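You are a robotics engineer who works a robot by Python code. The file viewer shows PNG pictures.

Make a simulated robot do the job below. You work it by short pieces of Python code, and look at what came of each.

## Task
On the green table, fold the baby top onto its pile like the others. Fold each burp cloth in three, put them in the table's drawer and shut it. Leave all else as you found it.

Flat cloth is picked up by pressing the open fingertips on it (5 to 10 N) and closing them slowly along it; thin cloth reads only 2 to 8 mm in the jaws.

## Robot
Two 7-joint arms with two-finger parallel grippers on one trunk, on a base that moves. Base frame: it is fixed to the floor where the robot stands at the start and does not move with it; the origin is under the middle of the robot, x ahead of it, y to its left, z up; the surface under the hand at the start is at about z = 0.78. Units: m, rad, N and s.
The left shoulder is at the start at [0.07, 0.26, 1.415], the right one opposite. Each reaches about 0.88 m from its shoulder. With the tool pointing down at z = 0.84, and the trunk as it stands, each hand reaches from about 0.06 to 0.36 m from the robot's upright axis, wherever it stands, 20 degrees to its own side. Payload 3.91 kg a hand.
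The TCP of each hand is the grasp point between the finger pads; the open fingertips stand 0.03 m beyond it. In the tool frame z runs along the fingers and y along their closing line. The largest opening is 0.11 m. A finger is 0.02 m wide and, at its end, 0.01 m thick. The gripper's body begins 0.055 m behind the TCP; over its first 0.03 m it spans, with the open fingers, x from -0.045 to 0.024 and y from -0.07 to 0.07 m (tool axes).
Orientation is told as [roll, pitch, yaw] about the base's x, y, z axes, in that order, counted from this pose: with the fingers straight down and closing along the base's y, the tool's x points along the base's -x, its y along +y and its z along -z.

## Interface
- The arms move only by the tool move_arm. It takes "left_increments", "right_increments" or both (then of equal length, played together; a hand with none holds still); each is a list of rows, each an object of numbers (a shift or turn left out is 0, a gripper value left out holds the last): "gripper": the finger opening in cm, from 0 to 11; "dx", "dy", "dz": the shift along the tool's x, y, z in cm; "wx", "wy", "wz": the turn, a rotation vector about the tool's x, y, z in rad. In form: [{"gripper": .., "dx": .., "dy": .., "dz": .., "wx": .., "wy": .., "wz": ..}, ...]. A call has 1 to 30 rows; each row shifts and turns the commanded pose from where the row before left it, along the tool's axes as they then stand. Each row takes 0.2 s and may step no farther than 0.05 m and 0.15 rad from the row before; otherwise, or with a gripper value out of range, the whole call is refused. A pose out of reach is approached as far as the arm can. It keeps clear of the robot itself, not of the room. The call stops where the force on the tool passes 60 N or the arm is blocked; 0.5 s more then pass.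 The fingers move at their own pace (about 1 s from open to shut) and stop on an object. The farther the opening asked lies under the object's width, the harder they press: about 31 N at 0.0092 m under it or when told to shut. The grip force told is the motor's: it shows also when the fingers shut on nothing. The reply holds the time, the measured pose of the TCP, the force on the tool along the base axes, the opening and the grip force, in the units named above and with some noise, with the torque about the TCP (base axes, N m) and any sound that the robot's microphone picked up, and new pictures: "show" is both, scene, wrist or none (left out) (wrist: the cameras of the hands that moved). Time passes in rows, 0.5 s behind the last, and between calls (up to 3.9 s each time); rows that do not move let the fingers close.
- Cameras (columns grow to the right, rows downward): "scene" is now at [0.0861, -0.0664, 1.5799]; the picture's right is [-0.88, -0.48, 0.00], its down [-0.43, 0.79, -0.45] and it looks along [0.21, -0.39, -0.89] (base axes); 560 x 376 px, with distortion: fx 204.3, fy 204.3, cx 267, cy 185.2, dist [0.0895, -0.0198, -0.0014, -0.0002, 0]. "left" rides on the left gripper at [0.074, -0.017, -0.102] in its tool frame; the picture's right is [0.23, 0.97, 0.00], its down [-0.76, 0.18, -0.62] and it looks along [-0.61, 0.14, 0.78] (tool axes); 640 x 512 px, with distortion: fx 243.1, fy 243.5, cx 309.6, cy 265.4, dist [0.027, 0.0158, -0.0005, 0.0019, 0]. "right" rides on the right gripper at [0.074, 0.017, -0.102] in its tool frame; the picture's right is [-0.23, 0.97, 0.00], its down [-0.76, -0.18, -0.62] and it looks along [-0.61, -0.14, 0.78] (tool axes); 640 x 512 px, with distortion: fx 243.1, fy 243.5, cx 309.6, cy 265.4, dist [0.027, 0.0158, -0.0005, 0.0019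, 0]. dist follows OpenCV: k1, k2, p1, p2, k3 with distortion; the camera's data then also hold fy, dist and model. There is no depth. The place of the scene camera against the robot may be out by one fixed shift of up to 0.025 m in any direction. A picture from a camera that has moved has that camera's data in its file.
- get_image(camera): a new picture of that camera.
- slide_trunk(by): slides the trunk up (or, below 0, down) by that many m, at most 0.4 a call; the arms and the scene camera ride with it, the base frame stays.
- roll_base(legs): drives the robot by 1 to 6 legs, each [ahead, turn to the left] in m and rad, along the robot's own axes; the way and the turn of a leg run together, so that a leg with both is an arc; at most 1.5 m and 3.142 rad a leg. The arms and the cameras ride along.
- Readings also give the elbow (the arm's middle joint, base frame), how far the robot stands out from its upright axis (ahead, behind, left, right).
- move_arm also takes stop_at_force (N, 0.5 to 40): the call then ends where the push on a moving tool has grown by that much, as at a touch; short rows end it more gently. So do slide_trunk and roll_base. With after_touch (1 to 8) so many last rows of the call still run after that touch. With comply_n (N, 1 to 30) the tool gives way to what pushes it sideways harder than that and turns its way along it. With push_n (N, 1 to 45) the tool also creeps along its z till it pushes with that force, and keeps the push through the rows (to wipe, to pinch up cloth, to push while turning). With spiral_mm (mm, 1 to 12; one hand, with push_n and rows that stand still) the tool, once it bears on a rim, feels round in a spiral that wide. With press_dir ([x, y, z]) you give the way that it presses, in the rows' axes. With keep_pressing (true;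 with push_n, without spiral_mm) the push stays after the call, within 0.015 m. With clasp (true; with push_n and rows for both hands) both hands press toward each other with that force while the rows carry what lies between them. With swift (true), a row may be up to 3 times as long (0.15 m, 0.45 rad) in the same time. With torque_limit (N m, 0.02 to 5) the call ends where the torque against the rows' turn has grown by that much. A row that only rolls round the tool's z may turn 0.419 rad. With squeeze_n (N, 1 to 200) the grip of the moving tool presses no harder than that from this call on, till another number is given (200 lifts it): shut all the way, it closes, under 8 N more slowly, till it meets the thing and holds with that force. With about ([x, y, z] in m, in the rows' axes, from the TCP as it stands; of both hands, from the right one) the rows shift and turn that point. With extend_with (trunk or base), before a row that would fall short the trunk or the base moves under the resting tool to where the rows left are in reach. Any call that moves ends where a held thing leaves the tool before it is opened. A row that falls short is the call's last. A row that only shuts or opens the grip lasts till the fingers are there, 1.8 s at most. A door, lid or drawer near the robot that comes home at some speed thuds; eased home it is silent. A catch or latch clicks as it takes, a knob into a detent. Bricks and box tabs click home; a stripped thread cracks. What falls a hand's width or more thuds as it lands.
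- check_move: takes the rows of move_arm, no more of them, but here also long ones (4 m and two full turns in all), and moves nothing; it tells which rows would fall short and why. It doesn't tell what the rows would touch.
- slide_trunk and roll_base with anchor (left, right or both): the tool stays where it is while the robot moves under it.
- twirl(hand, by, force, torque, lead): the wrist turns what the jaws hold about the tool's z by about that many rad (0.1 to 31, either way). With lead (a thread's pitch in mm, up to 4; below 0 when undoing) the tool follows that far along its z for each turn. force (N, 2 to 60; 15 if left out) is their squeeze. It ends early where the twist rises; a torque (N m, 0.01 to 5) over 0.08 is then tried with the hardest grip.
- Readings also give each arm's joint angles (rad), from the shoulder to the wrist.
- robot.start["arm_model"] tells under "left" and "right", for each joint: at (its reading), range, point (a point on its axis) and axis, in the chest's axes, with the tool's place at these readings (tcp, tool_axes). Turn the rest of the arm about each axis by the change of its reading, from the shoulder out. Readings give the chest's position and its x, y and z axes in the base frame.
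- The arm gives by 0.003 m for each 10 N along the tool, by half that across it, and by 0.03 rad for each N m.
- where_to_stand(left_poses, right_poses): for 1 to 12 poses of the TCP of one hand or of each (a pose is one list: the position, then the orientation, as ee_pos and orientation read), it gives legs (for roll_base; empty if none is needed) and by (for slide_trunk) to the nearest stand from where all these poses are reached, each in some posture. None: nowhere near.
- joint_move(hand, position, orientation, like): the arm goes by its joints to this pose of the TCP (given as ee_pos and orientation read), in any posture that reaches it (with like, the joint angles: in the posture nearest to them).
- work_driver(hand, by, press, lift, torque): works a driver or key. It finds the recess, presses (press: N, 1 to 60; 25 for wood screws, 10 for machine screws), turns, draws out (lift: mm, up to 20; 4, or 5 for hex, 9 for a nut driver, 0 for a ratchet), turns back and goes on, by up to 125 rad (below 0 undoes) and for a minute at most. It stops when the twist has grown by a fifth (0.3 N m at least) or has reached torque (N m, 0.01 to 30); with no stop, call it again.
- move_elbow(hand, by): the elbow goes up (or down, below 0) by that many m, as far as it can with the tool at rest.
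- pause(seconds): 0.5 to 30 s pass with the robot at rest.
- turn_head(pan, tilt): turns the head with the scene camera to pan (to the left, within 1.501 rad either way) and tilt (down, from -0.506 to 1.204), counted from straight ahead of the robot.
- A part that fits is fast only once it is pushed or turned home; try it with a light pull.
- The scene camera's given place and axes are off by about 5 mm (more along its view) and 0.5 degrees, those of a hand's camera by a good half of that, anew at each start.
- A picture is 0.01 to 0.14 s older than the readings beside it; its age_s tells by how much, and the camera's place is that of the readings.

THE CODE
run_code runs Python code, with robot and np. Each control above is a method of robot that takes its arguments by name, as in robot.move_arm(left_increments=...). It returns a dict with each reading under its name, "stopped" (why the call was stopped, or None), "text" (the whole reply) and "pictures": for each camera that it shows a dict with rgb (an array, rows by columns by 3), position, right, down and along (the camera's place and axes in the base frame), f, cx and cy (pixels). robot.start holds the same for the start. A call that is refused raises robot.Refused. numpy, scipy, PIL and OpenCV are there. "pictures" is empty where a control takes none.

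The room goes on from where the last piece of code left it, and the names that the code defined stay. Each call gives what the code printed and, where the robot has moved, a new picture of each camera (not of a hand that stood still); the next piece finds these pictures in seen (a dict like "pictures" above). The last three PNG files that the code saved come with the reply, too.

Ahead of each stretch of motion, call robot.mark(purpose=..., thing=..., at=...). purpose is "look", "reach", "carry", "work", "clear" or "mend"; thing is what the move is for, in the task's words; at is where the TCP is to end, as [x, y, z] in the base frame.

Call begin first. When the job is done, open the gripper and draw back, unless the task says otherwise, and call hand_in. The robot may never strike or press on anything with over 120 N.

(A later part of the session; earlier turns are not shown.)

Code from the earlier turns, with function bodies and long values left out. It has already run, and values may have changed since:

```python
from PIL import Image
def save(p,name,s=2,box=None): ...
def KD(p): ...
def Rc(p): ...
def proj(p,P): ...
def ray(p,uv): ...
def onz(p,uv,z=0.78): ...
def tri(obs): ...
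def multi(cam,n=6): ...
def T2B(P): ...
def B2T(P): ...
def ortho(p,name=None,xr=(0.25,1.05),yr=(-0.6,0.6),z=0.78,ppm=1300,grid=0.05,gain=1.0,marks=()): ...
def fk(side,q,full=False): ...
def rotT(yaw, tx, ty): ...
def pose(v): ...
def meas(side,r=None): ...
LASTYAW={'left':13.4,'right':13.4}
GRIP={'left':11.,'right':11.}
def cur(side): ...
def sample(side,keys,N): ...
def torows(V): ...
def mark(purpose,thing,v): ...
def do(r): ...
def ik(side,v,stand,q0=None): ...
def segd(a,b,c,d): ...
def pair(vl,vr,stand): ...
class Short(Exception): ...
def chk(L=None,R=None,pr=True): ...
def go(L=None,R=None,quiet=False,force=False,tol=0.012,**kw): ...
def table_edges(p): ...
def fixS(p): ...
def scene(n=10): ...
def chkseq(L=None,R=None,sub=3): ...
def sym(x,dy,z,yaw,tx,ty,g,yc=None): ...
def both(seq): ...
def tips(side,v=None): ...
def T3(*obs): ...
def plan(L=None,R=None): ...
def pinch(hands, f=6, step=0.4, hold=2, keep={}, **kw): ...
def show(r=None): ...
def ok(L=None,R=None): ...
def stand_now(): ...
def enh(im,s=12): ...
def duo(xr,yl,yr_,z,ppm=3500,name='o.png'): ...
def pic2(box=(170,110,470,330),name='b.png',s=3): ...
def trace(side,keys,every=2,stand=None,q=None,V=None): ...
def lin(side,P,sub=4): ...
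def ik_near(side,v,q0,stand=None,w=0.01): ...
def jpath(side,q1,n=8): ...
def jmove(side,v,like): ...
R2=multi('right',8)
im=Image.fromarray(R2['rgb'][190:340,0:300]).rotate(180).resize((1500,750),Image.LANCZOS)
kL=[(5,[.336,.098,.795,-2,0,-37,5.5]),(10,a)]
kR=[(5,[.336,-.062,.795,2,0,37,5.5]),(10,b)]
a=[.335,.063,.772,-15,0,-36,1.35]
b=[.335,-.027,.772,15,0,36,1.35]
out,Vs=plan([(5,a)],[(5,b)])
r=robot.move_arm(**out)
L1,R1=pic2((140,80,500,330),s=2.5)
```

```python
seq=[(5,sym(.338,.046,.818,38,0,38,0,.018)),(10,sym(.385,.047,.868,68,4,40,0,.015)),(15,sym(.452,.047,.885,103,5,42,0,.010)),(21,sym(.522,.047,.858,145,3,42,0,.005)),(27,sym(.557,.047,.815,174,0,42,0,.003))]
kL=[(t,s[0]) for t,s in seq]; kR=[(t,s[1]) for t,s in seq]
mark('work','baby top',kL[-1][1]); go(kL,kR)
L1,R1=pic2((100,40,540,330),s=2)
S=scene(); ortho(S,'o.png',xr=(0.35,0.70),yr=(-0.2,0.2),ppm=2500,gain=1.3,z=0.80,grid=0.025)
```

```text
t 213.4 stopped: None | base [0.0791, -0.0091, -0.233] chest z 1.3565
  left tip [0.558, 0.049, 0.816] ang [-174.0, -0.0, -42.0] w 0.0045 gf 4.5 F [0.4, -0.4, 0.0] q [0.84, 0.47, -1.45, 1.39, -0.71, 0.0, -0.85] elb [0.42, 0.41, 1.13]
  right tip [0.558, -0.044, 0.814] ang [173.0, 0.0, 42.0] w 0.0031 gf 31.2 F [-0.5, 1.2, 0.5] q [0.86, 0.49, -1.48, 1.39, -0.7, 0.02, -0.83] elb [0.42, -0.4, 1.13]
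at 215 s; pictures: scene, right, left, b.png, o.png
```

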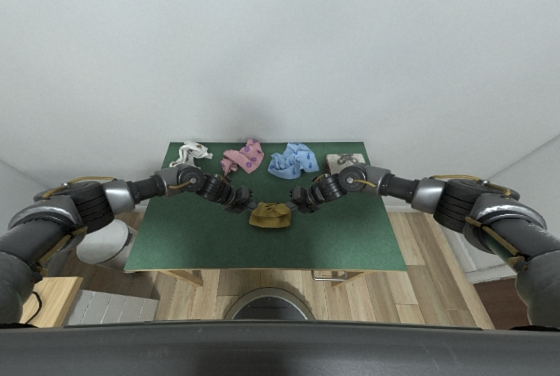

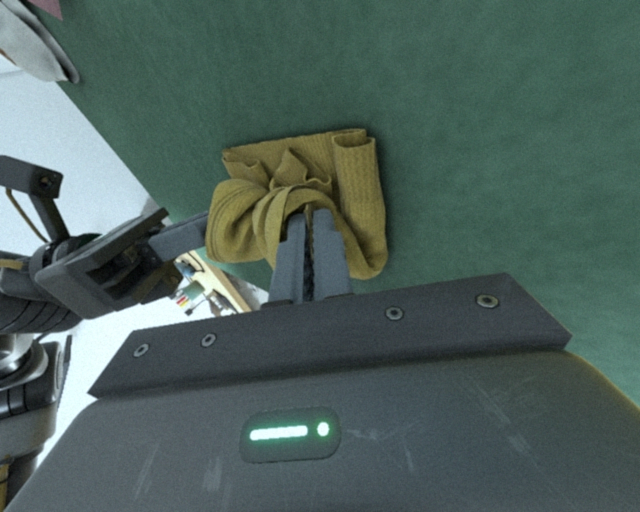

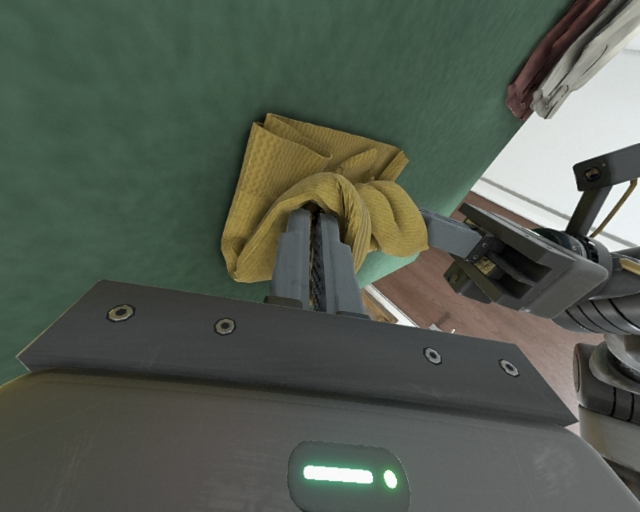

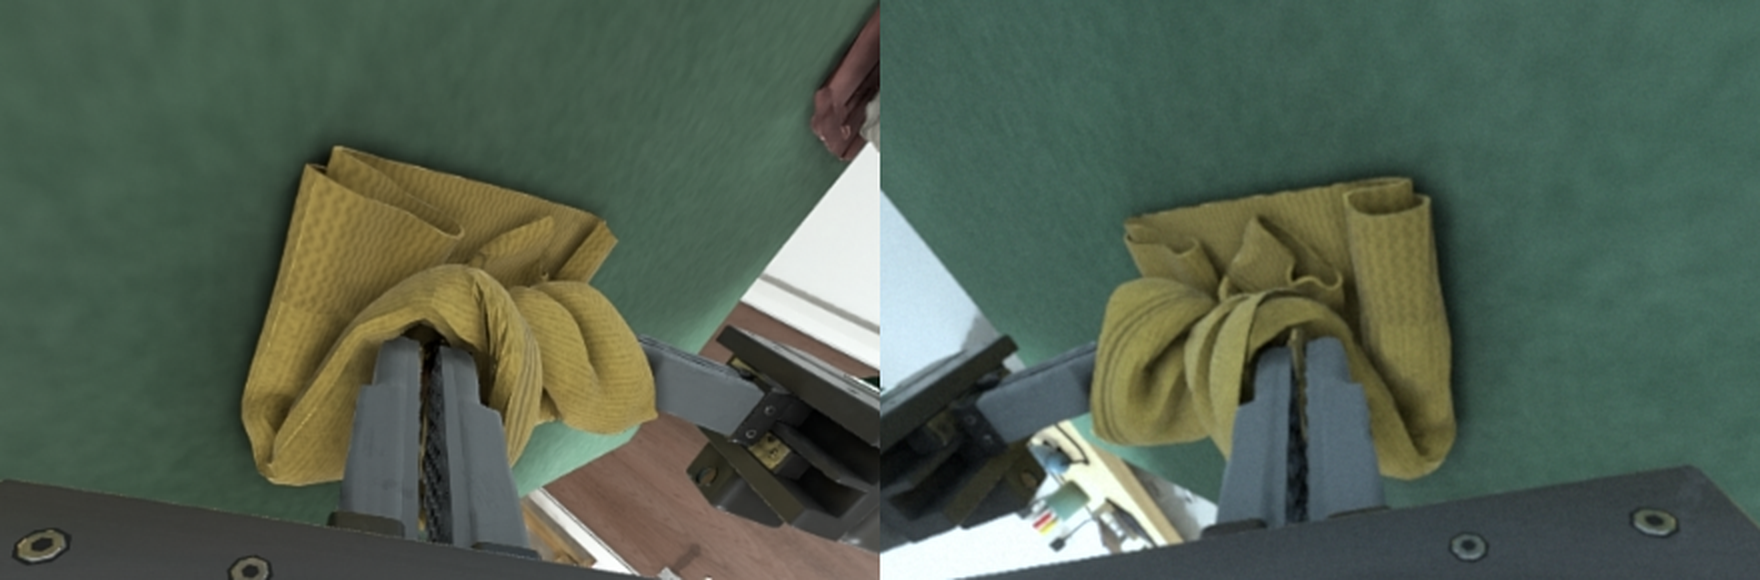

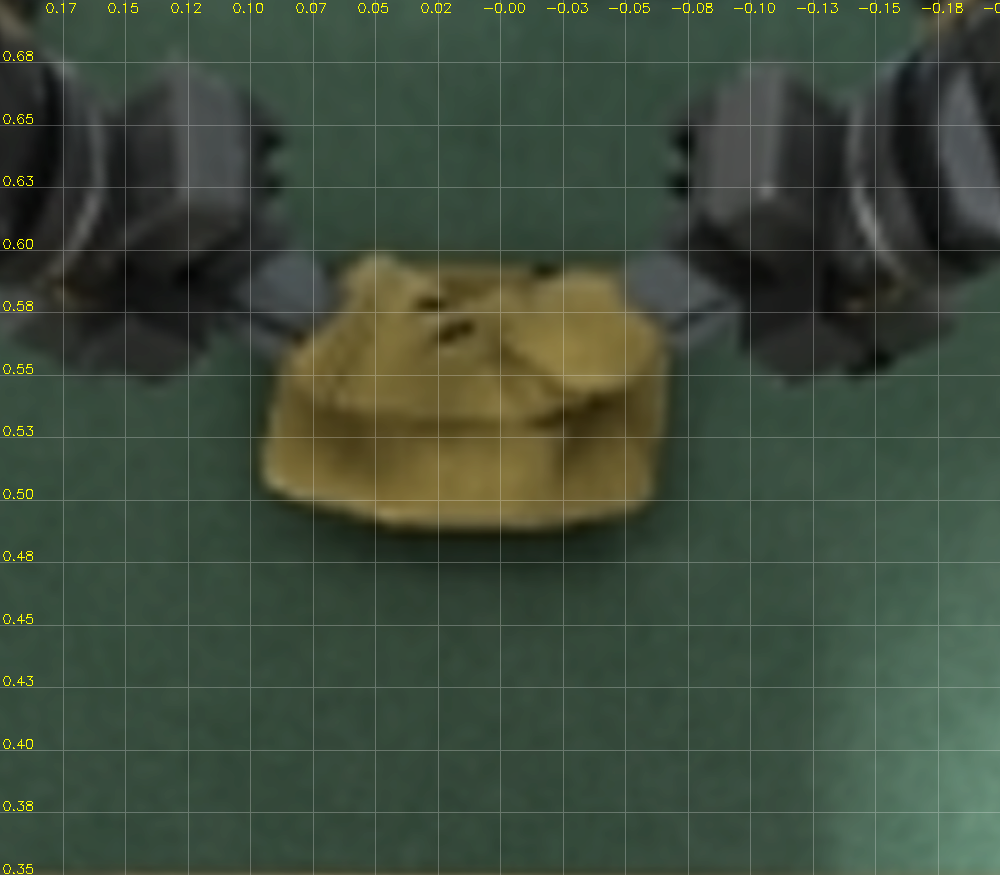

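```python
seq=[(6,sym(.515,.047,.862,140,3,42,0,.005)),(13,sym(.445,.047,.882,92,5,42,0,.010)),(20,sym(.385,.047,.865,42,4,40,0,.014)),(26,sym(.362,.047,.850,0,4,40,0,.016))]
kL=[(t,s[0]) for t,s in seq]; kR=[(t,s[1]) for t,s in seq]
mark('mend','baby top',kL[-1][1]); go(kL,kR)
L1,R1=pic2((100,40,540,330),s=2)
S=scene(); ortho(S,'o.png',xr=(0.3,0.70),yr=(-0.2,0.2),ppm=2500,gain=1.3,z=0.79,grid=0.025)
for ye in (60,90,120,150):
    seq=[sym(.40,.047,.875,-ye*.3,8,40,0,.013),sym(.455,.047,.885,-ye*.55,12,40,0,.010),sym(.52,.047,.86,-ye*.82,12,40,0,.005),sym(.555,.047,.815,-ye,10,40,0,.003)]
    print(ye); chkseq(*both(seq),sub=6)
```

```text
t 221.0 stopped: None | base [0.0791, -0.0091, -0.233] chest z 1.3575
  left tip [0.361, 0.062, 0.85] ang [-0.0, 4.0, -40.0] w 0.0031 gf 30.9 F [0.9, -0.2, -0.4] q [0.32, 0.66, -1.12, 2.1, -0.78, -0.6, 2.15] elb [0.26, 0.48, 1.06]
  right tip [0.362, -0.032, 0.85] ang [0.0, 4.0, 40.0] w 0.0029 gf 30.7 F [0.1, 0.8, -0.5] q [0.34, 0.64, -1.15, 2.08, -0.77, -0.61, 2.16] elb [0.27, -0.45, 1.06]
60
CHECK: every row is in reach
90
CHECK: left hand would fall short: row 18 (row 18: joint 5, 7 at its end (1 is at the shoulder); short by 0.005 m and 0.035 rad; another posture of the arm reaches the last pose; with extend_with the robot looks for a place from which the rows are in reach)
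right hand would fall short: row 18 (row 18: joint 5, 7 at its end (1 is at the shoulder); short by 0.011 m and 0.07 rad; another posture of the arm reaches the last pose; with extend_with the robot looks for a place from which the rows are in reach)
120
CHECK: left hand would fall short: row 11, 12, 13, 14, 15, 16, 17, 18, 20, 23 (row 11: joint 5, 7 at its end (1 is at the shoulder); short by 0.009 m and 0.087 rad; another posture of the arm reaches the last pose; with extend_with the robot looks for a place from which the rows are in reach)
right hand would fall short: row 11, 12, 13, 14, 15, 16, 17, 18, 20, 22 (row 11: joint 5, 7 at its end (1 is at the shoulder); short by 0.009 m and 0.087 rad; another posture of the arm reaches the last pose; with extend_with the robot looks for a place from which the rows are in reach)
150
CHECK: left hand would fall short: row 8, 9, 10, 11, 12, 13, 14, 15, 16, 17, 18, 19, 20, 21, 22, 23, 24 (row 8: joint 5, 7 at its end (1 is at the shoulder); short by 0.005 m and 0.052 rad; another posture of the arm reaches the last pose; with extend_with the robot looks for a place from which the rows are in reach)
right hand would fall short: row 8, 9, 10, 11, 12, 13, 14, 15, 16, 17, 18, 19, 20, 21, 22, 23, 24 (row 8: joint 5, 7 at its end (1 is at the shoulder); short by 0.005 m and 0.052 rad; another posture of the arm reaches the last pose; with extend_with the robot looks for a place from which the rows are in reach)
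at 221 s; pictures: scene, right, left, b.png, o.png
```

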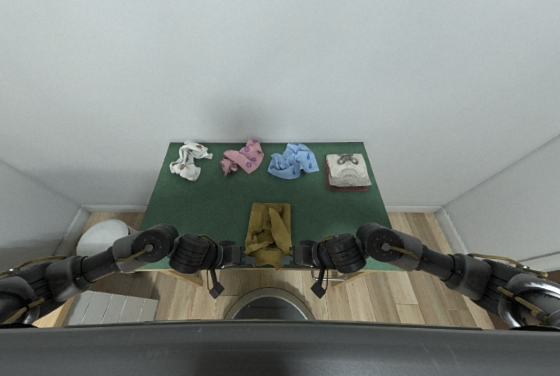

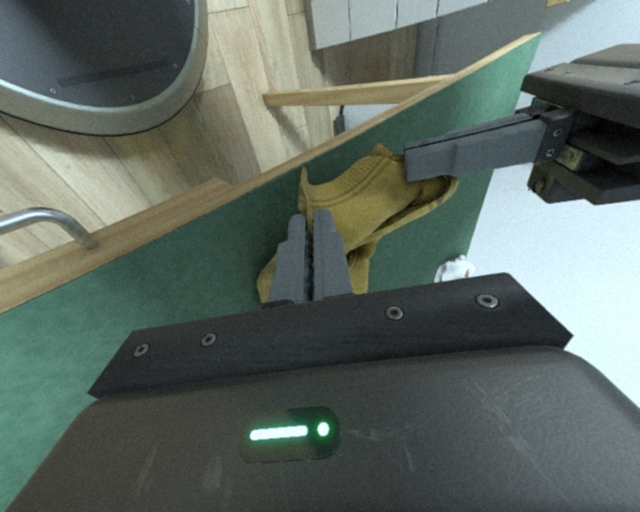

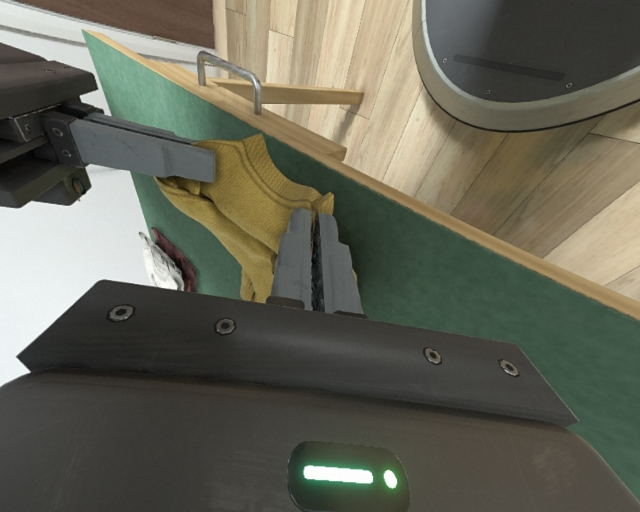

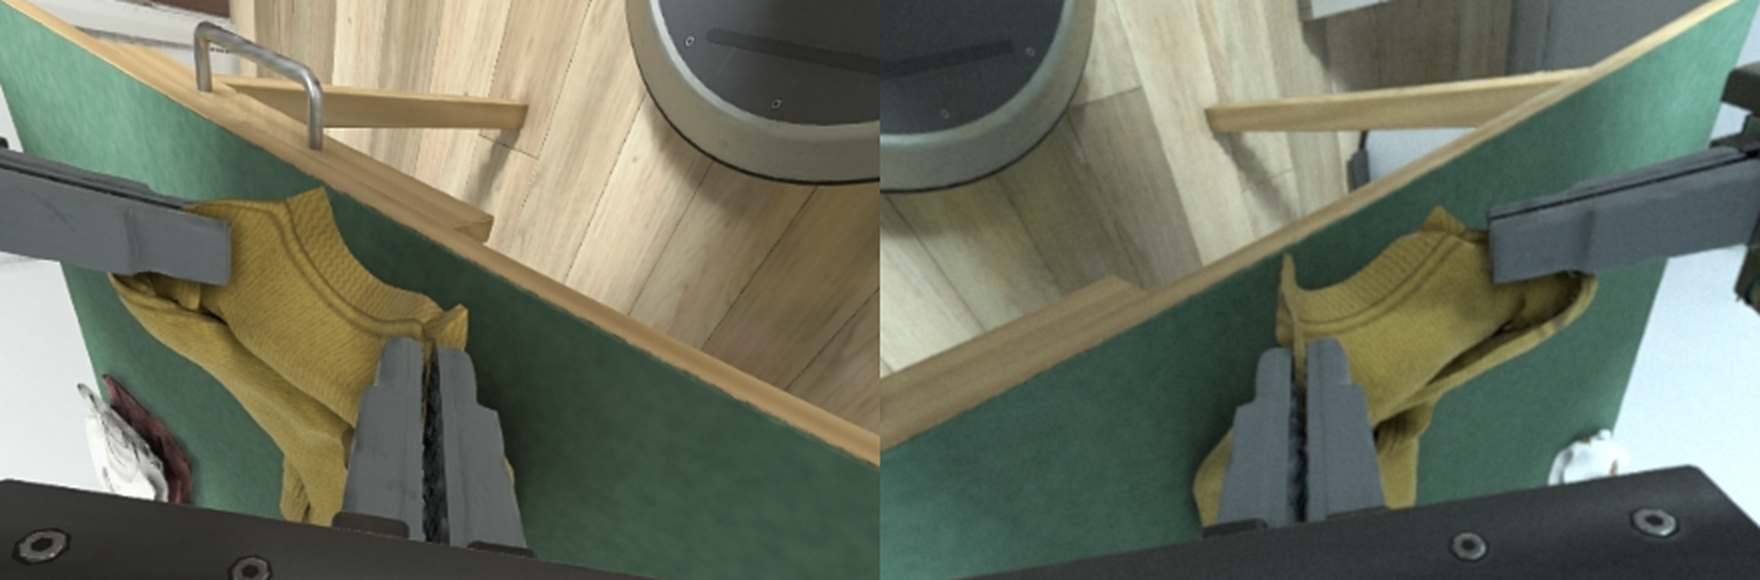

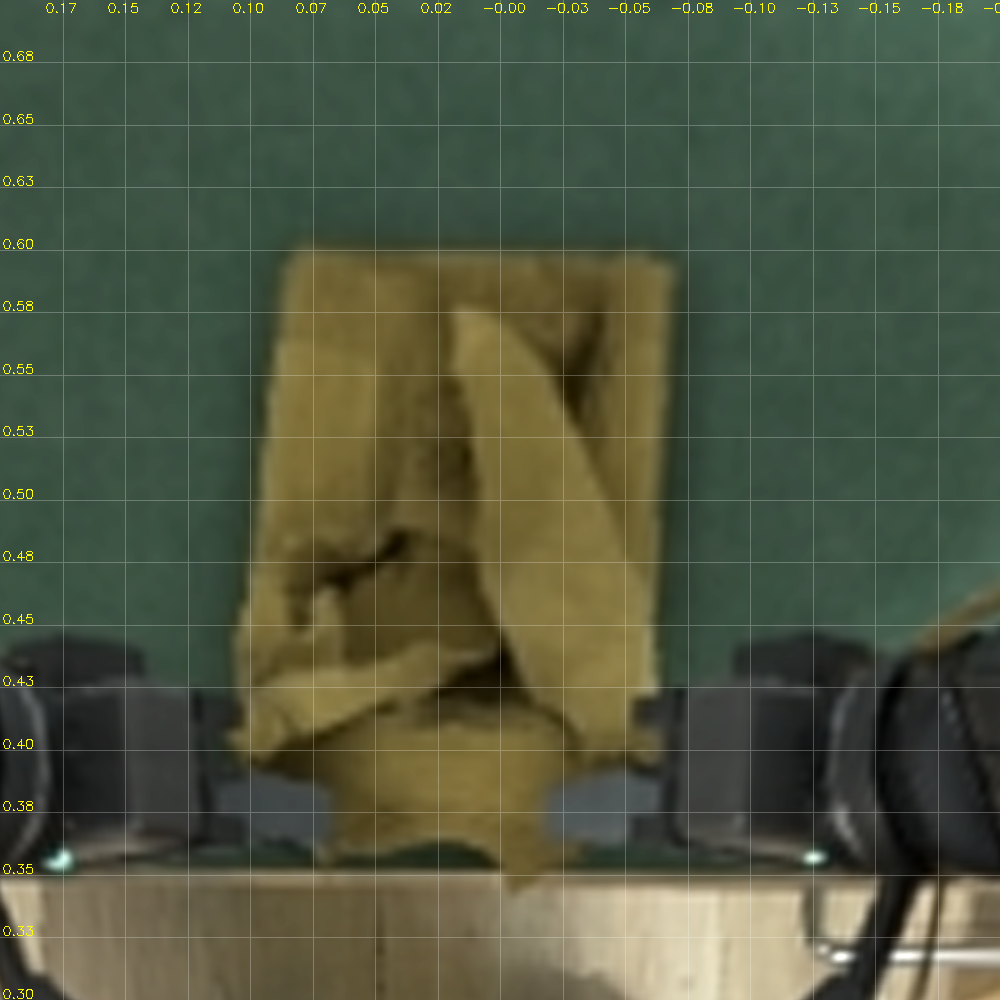

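```python
found=None
for ye,txe in [(95,-8),(90,0),(88,5),(80,0),(80,8),(70,0),(60,5)]:
    seq=[(5,sym(.395,.047,.872,-ye*.25,4,40,0,.014)),(11,sym(.45,.047,.882,-ye*.52,5,40,0,.010)),(17,sym(.512,.047,.858,-ye*.8,(5+txe)/2,40,0,.006)),(24,sym(.542,.047,.818,-ye,txe,40,0,.004))]
    kL=[(t,s[0]) for t,s in seq]; kR=[(t,s[1]) for t,s in seq]
    if ok(kL,kR): found=(ye,txe); break
print(found)
if found:
    mark('work','baby top',kL[-1][1]); go(kL,kR)
    L1,R1=pic2((60,20,580,330),s=1.7)
    S=scene(); ortho(S,'o.png',xr=(0.35,0.70),yr=(-0.2,0.2),ppm=2500,gain=1.3,z=0.80,grid=0.025)
```

```text
(80, 8)
t 226.4 stopped: None | base [0.0791, -0.0091, -0.233] chest z 1.3578
  left tip [0.542, 0.051, 0.816] ang [80.0, 8.0, -40.0] w 0.003 gf 31.4 F [0.5, -3.2, 0.5] q [0.27, 0.14, -0.24, 1.43, -1.32, -0.7, 3.0] elb [0.28, 0.31, 1.0]
  right tip [0.541, -0.042, 0.817] ang [-80.0, 8.0, 40.0] w 0.0027 gf 30.6 F [-0.0, 3.6, -0.4] q [0.27, 0.16, -0.25, 1.45, -1.32, -0.68, 3.0] elb [0.28, -0.3, 1.0]
at 228 s; pictures: scene, right, left, b.png, o.png
```

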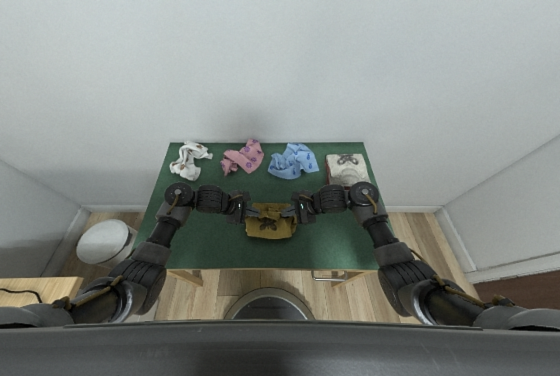

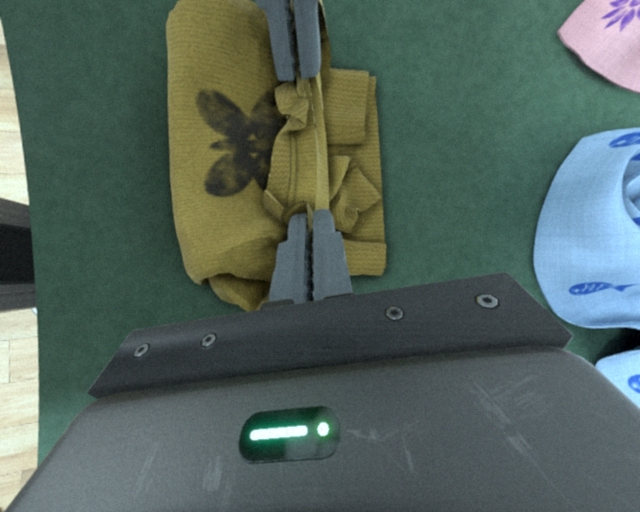

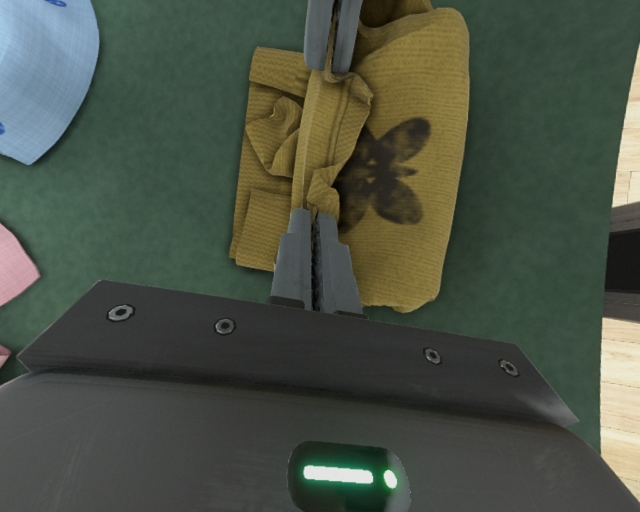

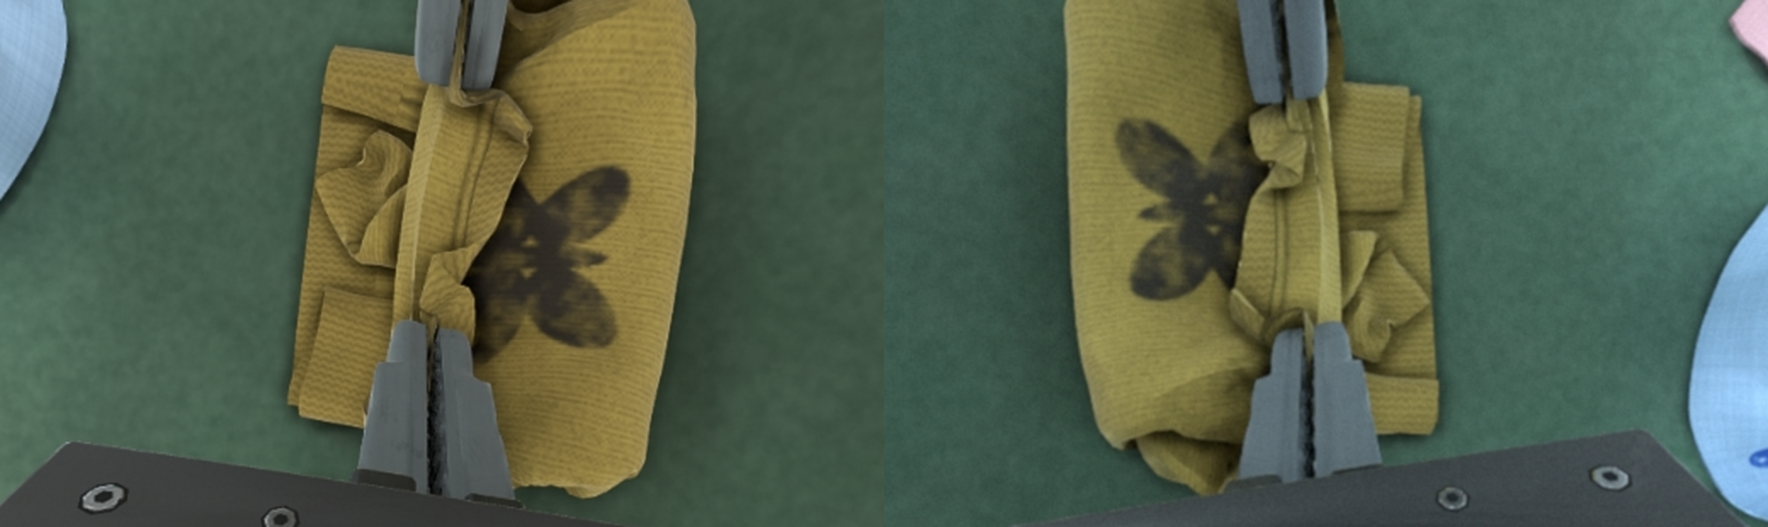

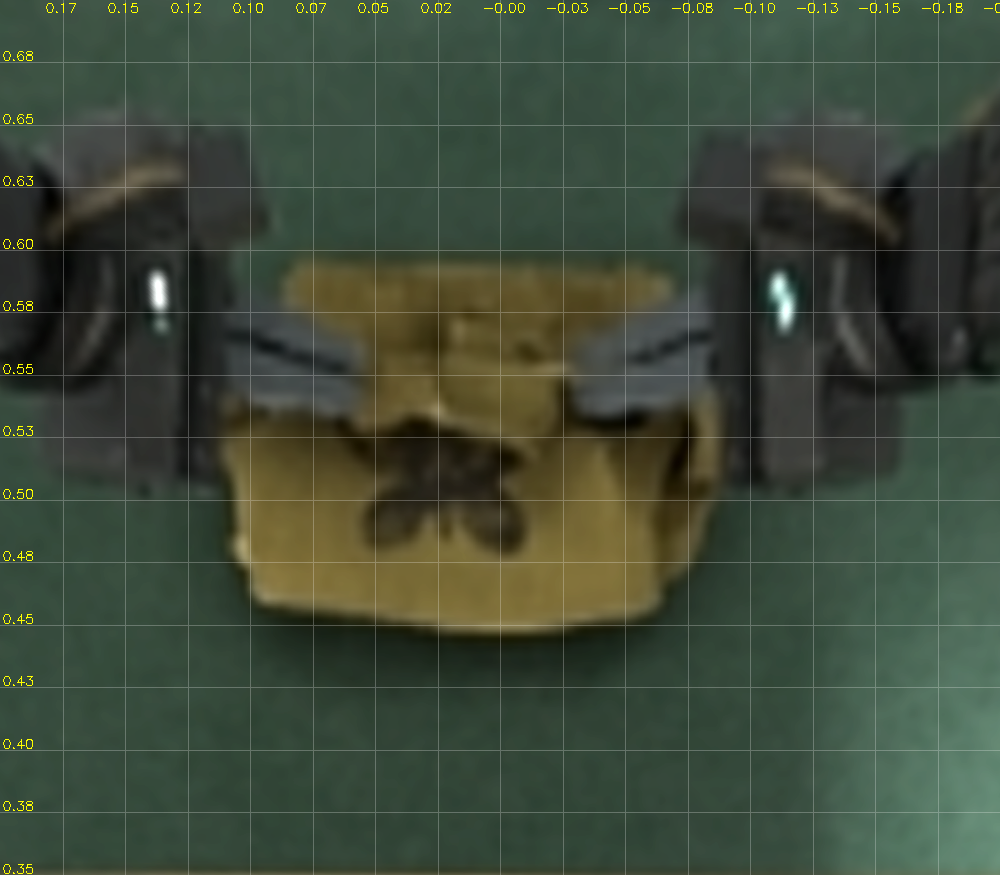

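```python
found=None
for ye,txe in [(80,5),(75,8),(70,5),(65,5),(60,5)]:
    seq=[(5,sym(.505,.046,.858,-ye*.9,8,40,0,.005)),(11,sym(.432,.046,.882,-ye*.7,8,40,0,.008)),(16,sym(.468,.046,.858,-ye*.85,7,40,0,.006)),(22,sym(.500,.046,.820,-ye,txe,40,0,.004))]
    kL=[(t,s[0]) for t,s in seq]; kR=[(t,s[1]) for t,s in seq]
    if ok(kL,kR): found=(ye,txe); break
print(found)
if found:
    mark('mend','baby top',kL[-1][1]); go(kL,kR)
    L1,R1=pic2((60,0,580,330),s=1.7)
    S=scene(); ortho(S,'o.png',xr=(0.35,0.70),yr=(-0.2,0.2),ppm=2500,gain=1.3,z=0.80,grid=0.025)
```

```text
(70, 5)
t 233.0 stopped: None | base [0.0791, -0.0091, -0.233] chest z 1.3576
  left tip [0.5, 0.051, 0.82] ang [70.0, 5.0, -40.0] w 0.003 gf 30.3 F [0.5, -2.6, -0.5] q [0.24, 0.23, -0.38, 1.57, -1.32, -0.64, 3.0] elb [0.27, 0.34, 1.0]
  right tip [0.5, -0.042, 0.82] ang [-70.0, 5.0, 40.0] w 0.0027 gf 31.3 F [-0.2, 2.9, -0.3] q [0.24, 0.26, -0.4, 1.59, -1.3, -0.61, 3.0] elb [0.27, -0.34, 1.01]
at 233 s; pictures: scene, right, left, b.png, o.png
```

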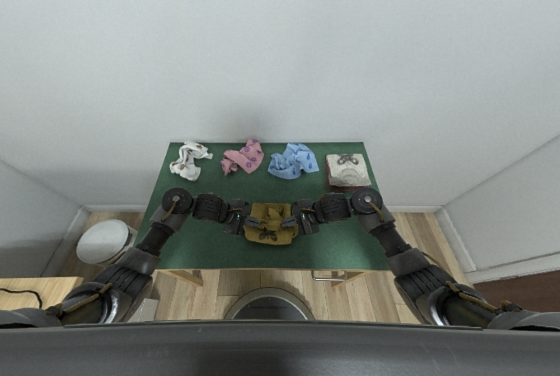

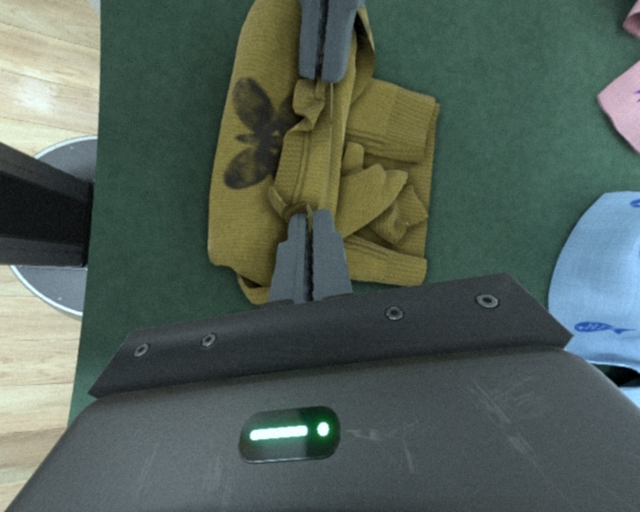

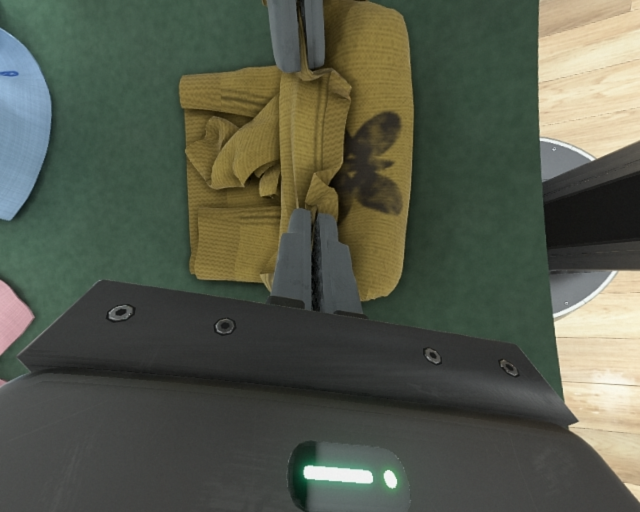

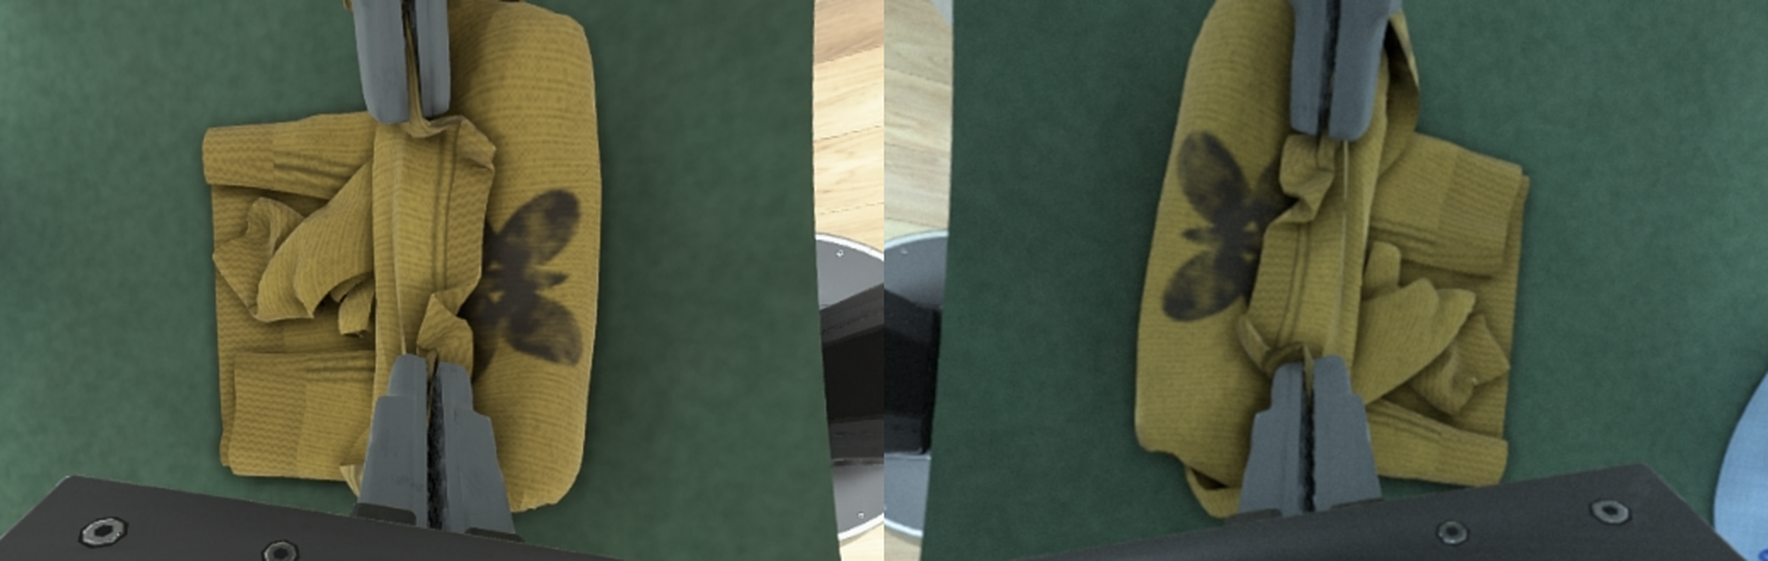

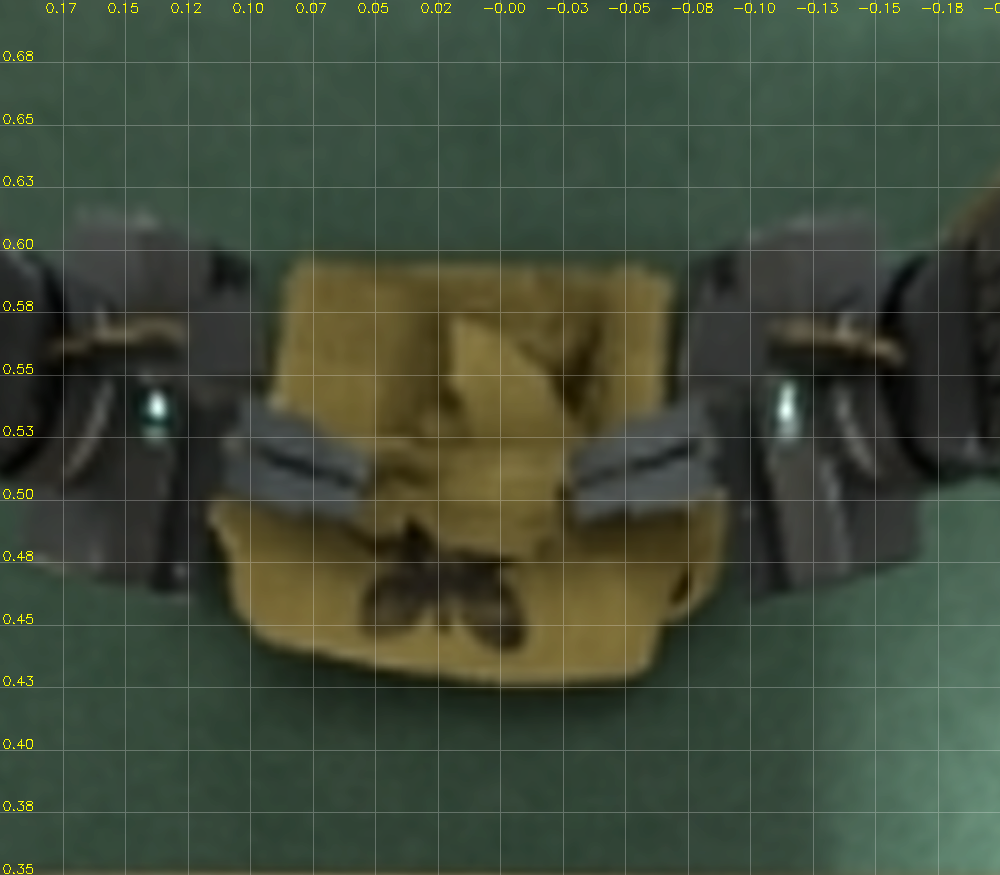

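```python
seq=[(2,sym(.508,.046,.821,-70,5,40,2.2,.004)),(5,sym(.535,.044,.821,-70,5,40,2.8,.004)),(10,sym(.60,.044,.820,-70,5,40,2.8,.004)),(13,sym(.615,.07,.845,-65,8,38,3.0,.004)),(19,sym(.58,.17,.885,-40,15,30,3.4,.004))]
kL=[(t,s[0]) for t,s in seq]; kR=[(t,s[1]) for t,s in seq]
mark('clear','baby top',kL[-1][1]); go(kL,kR)
L1,R1=pic2((120,0,520,300),s=2.2)
S=scene(); ortho(S,'o.png',xr=(0.35,0.70),yr=(-0.2,0.2),ppm=2500,gain=1.3,z=0.80,grid=0.025)
```

```text
t 237.3 stopped: None | base [0.0791, -0.0091, -0.233] chest z 1.3571
  left tip [0.579, 0.176, 0.886] ang [40.0, 15.0, -30.0] w 0.034 gf 0.0 F [0.7, -0.2, -0.3] q [0.46, 0.56, -0.55, 1.74, -1.27, -0.54, 2.69] elb [0.32, 0.46, 1.07]
  right tip [0.581, -0.167, 0.885] ang [-40.0, 15.0, 30.0] w 0.0337 gf 0.0 F [-0.1, 0.5, -0.3] q [0.48, 0.59, -0.57, 1.72, -1.26, -0.5, 2.68] elb [0.32, -0.45, 1.08]
at 237 s; pictures: scene, right, left, b.png, o.png
```

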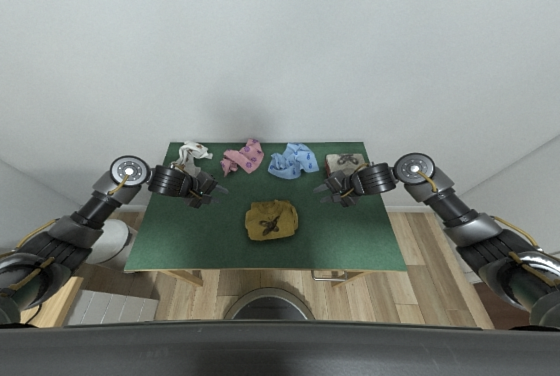

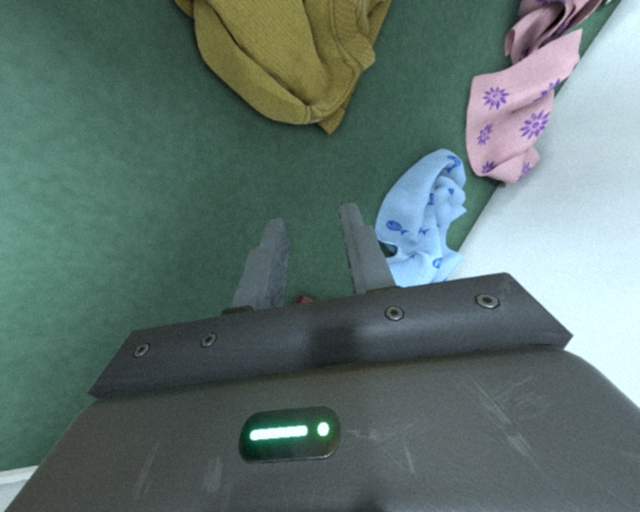

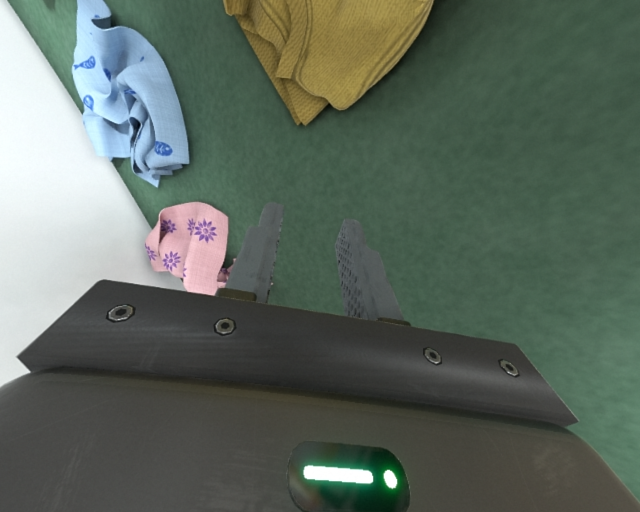

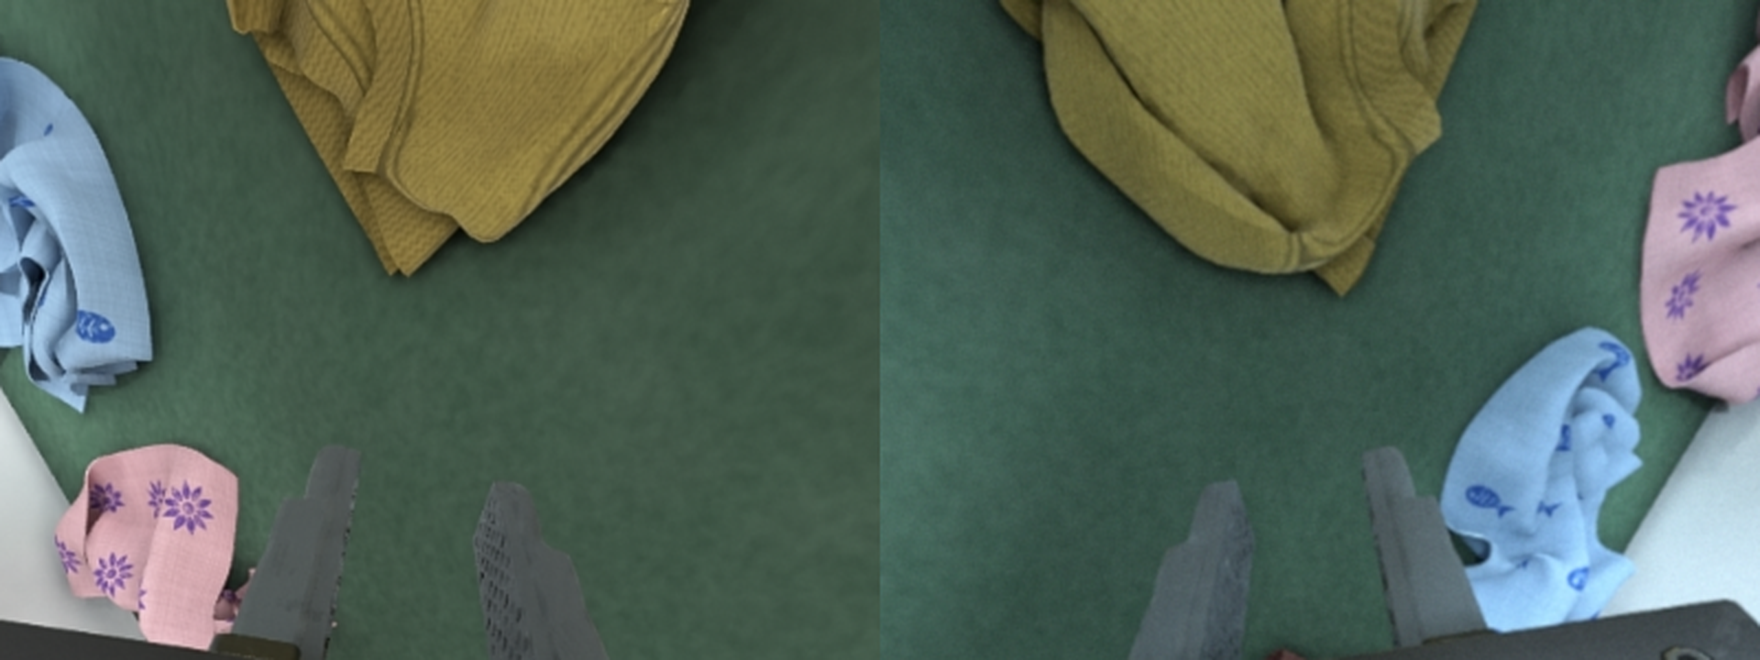

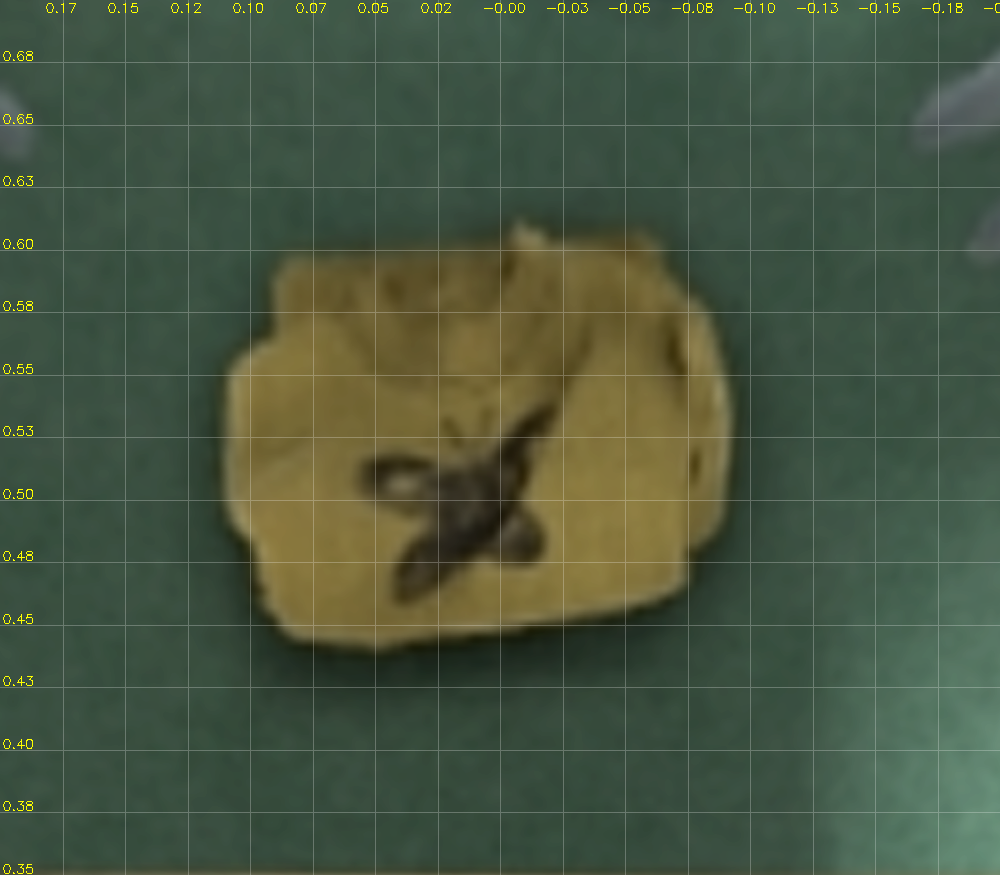

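```python
b=[.565,-.01,.885,-5,14,10,4]; a=[.50,.24,.885,-40,18,-32,3.4]
mark('mend','baby top',b); go([(14,a)],[(14,b)])
R2=multi('right',5); L2=multi('left',5); save(R2,'b.png',3,(100,0,560,310)); save(L2,'a.png',3,(0,60,400,330))
ortho(R2,'or.png',xr=(0.41,0.64),yr=(-0.13,0.14),ppm=4500,z=0.80,grid=0.02,gain=1.3)
```

```text
t 240.7 stopped: None | base [0.0791, -0.0091, -0.233] chest z 1.3577
  left tip [0.501, 0.239, 0.885] ang [-40.0, 18.0, -32.0] w 0.034 gf 0.1 F [0.7, -0.3, -0.2] q [0.23, 0.87, -0.58, 2.0, -0.98, -0.4, 1.25] elb [0.24, 0.55, 1.11]
  right tip [0.564, -0.01, 0.884] ang [-5.0, 14.0, 10.0] w 0.0397 gf 0.1 F [0.0, 0.4, -0.1] q [1.03, 0.21, -1.44, 1.64, -1.33, -0.72, 2.88] elb [0.47, -0.3, 1.17]
at 241 s; pictures: scene, right, left, b.png, a.png, or.png
```

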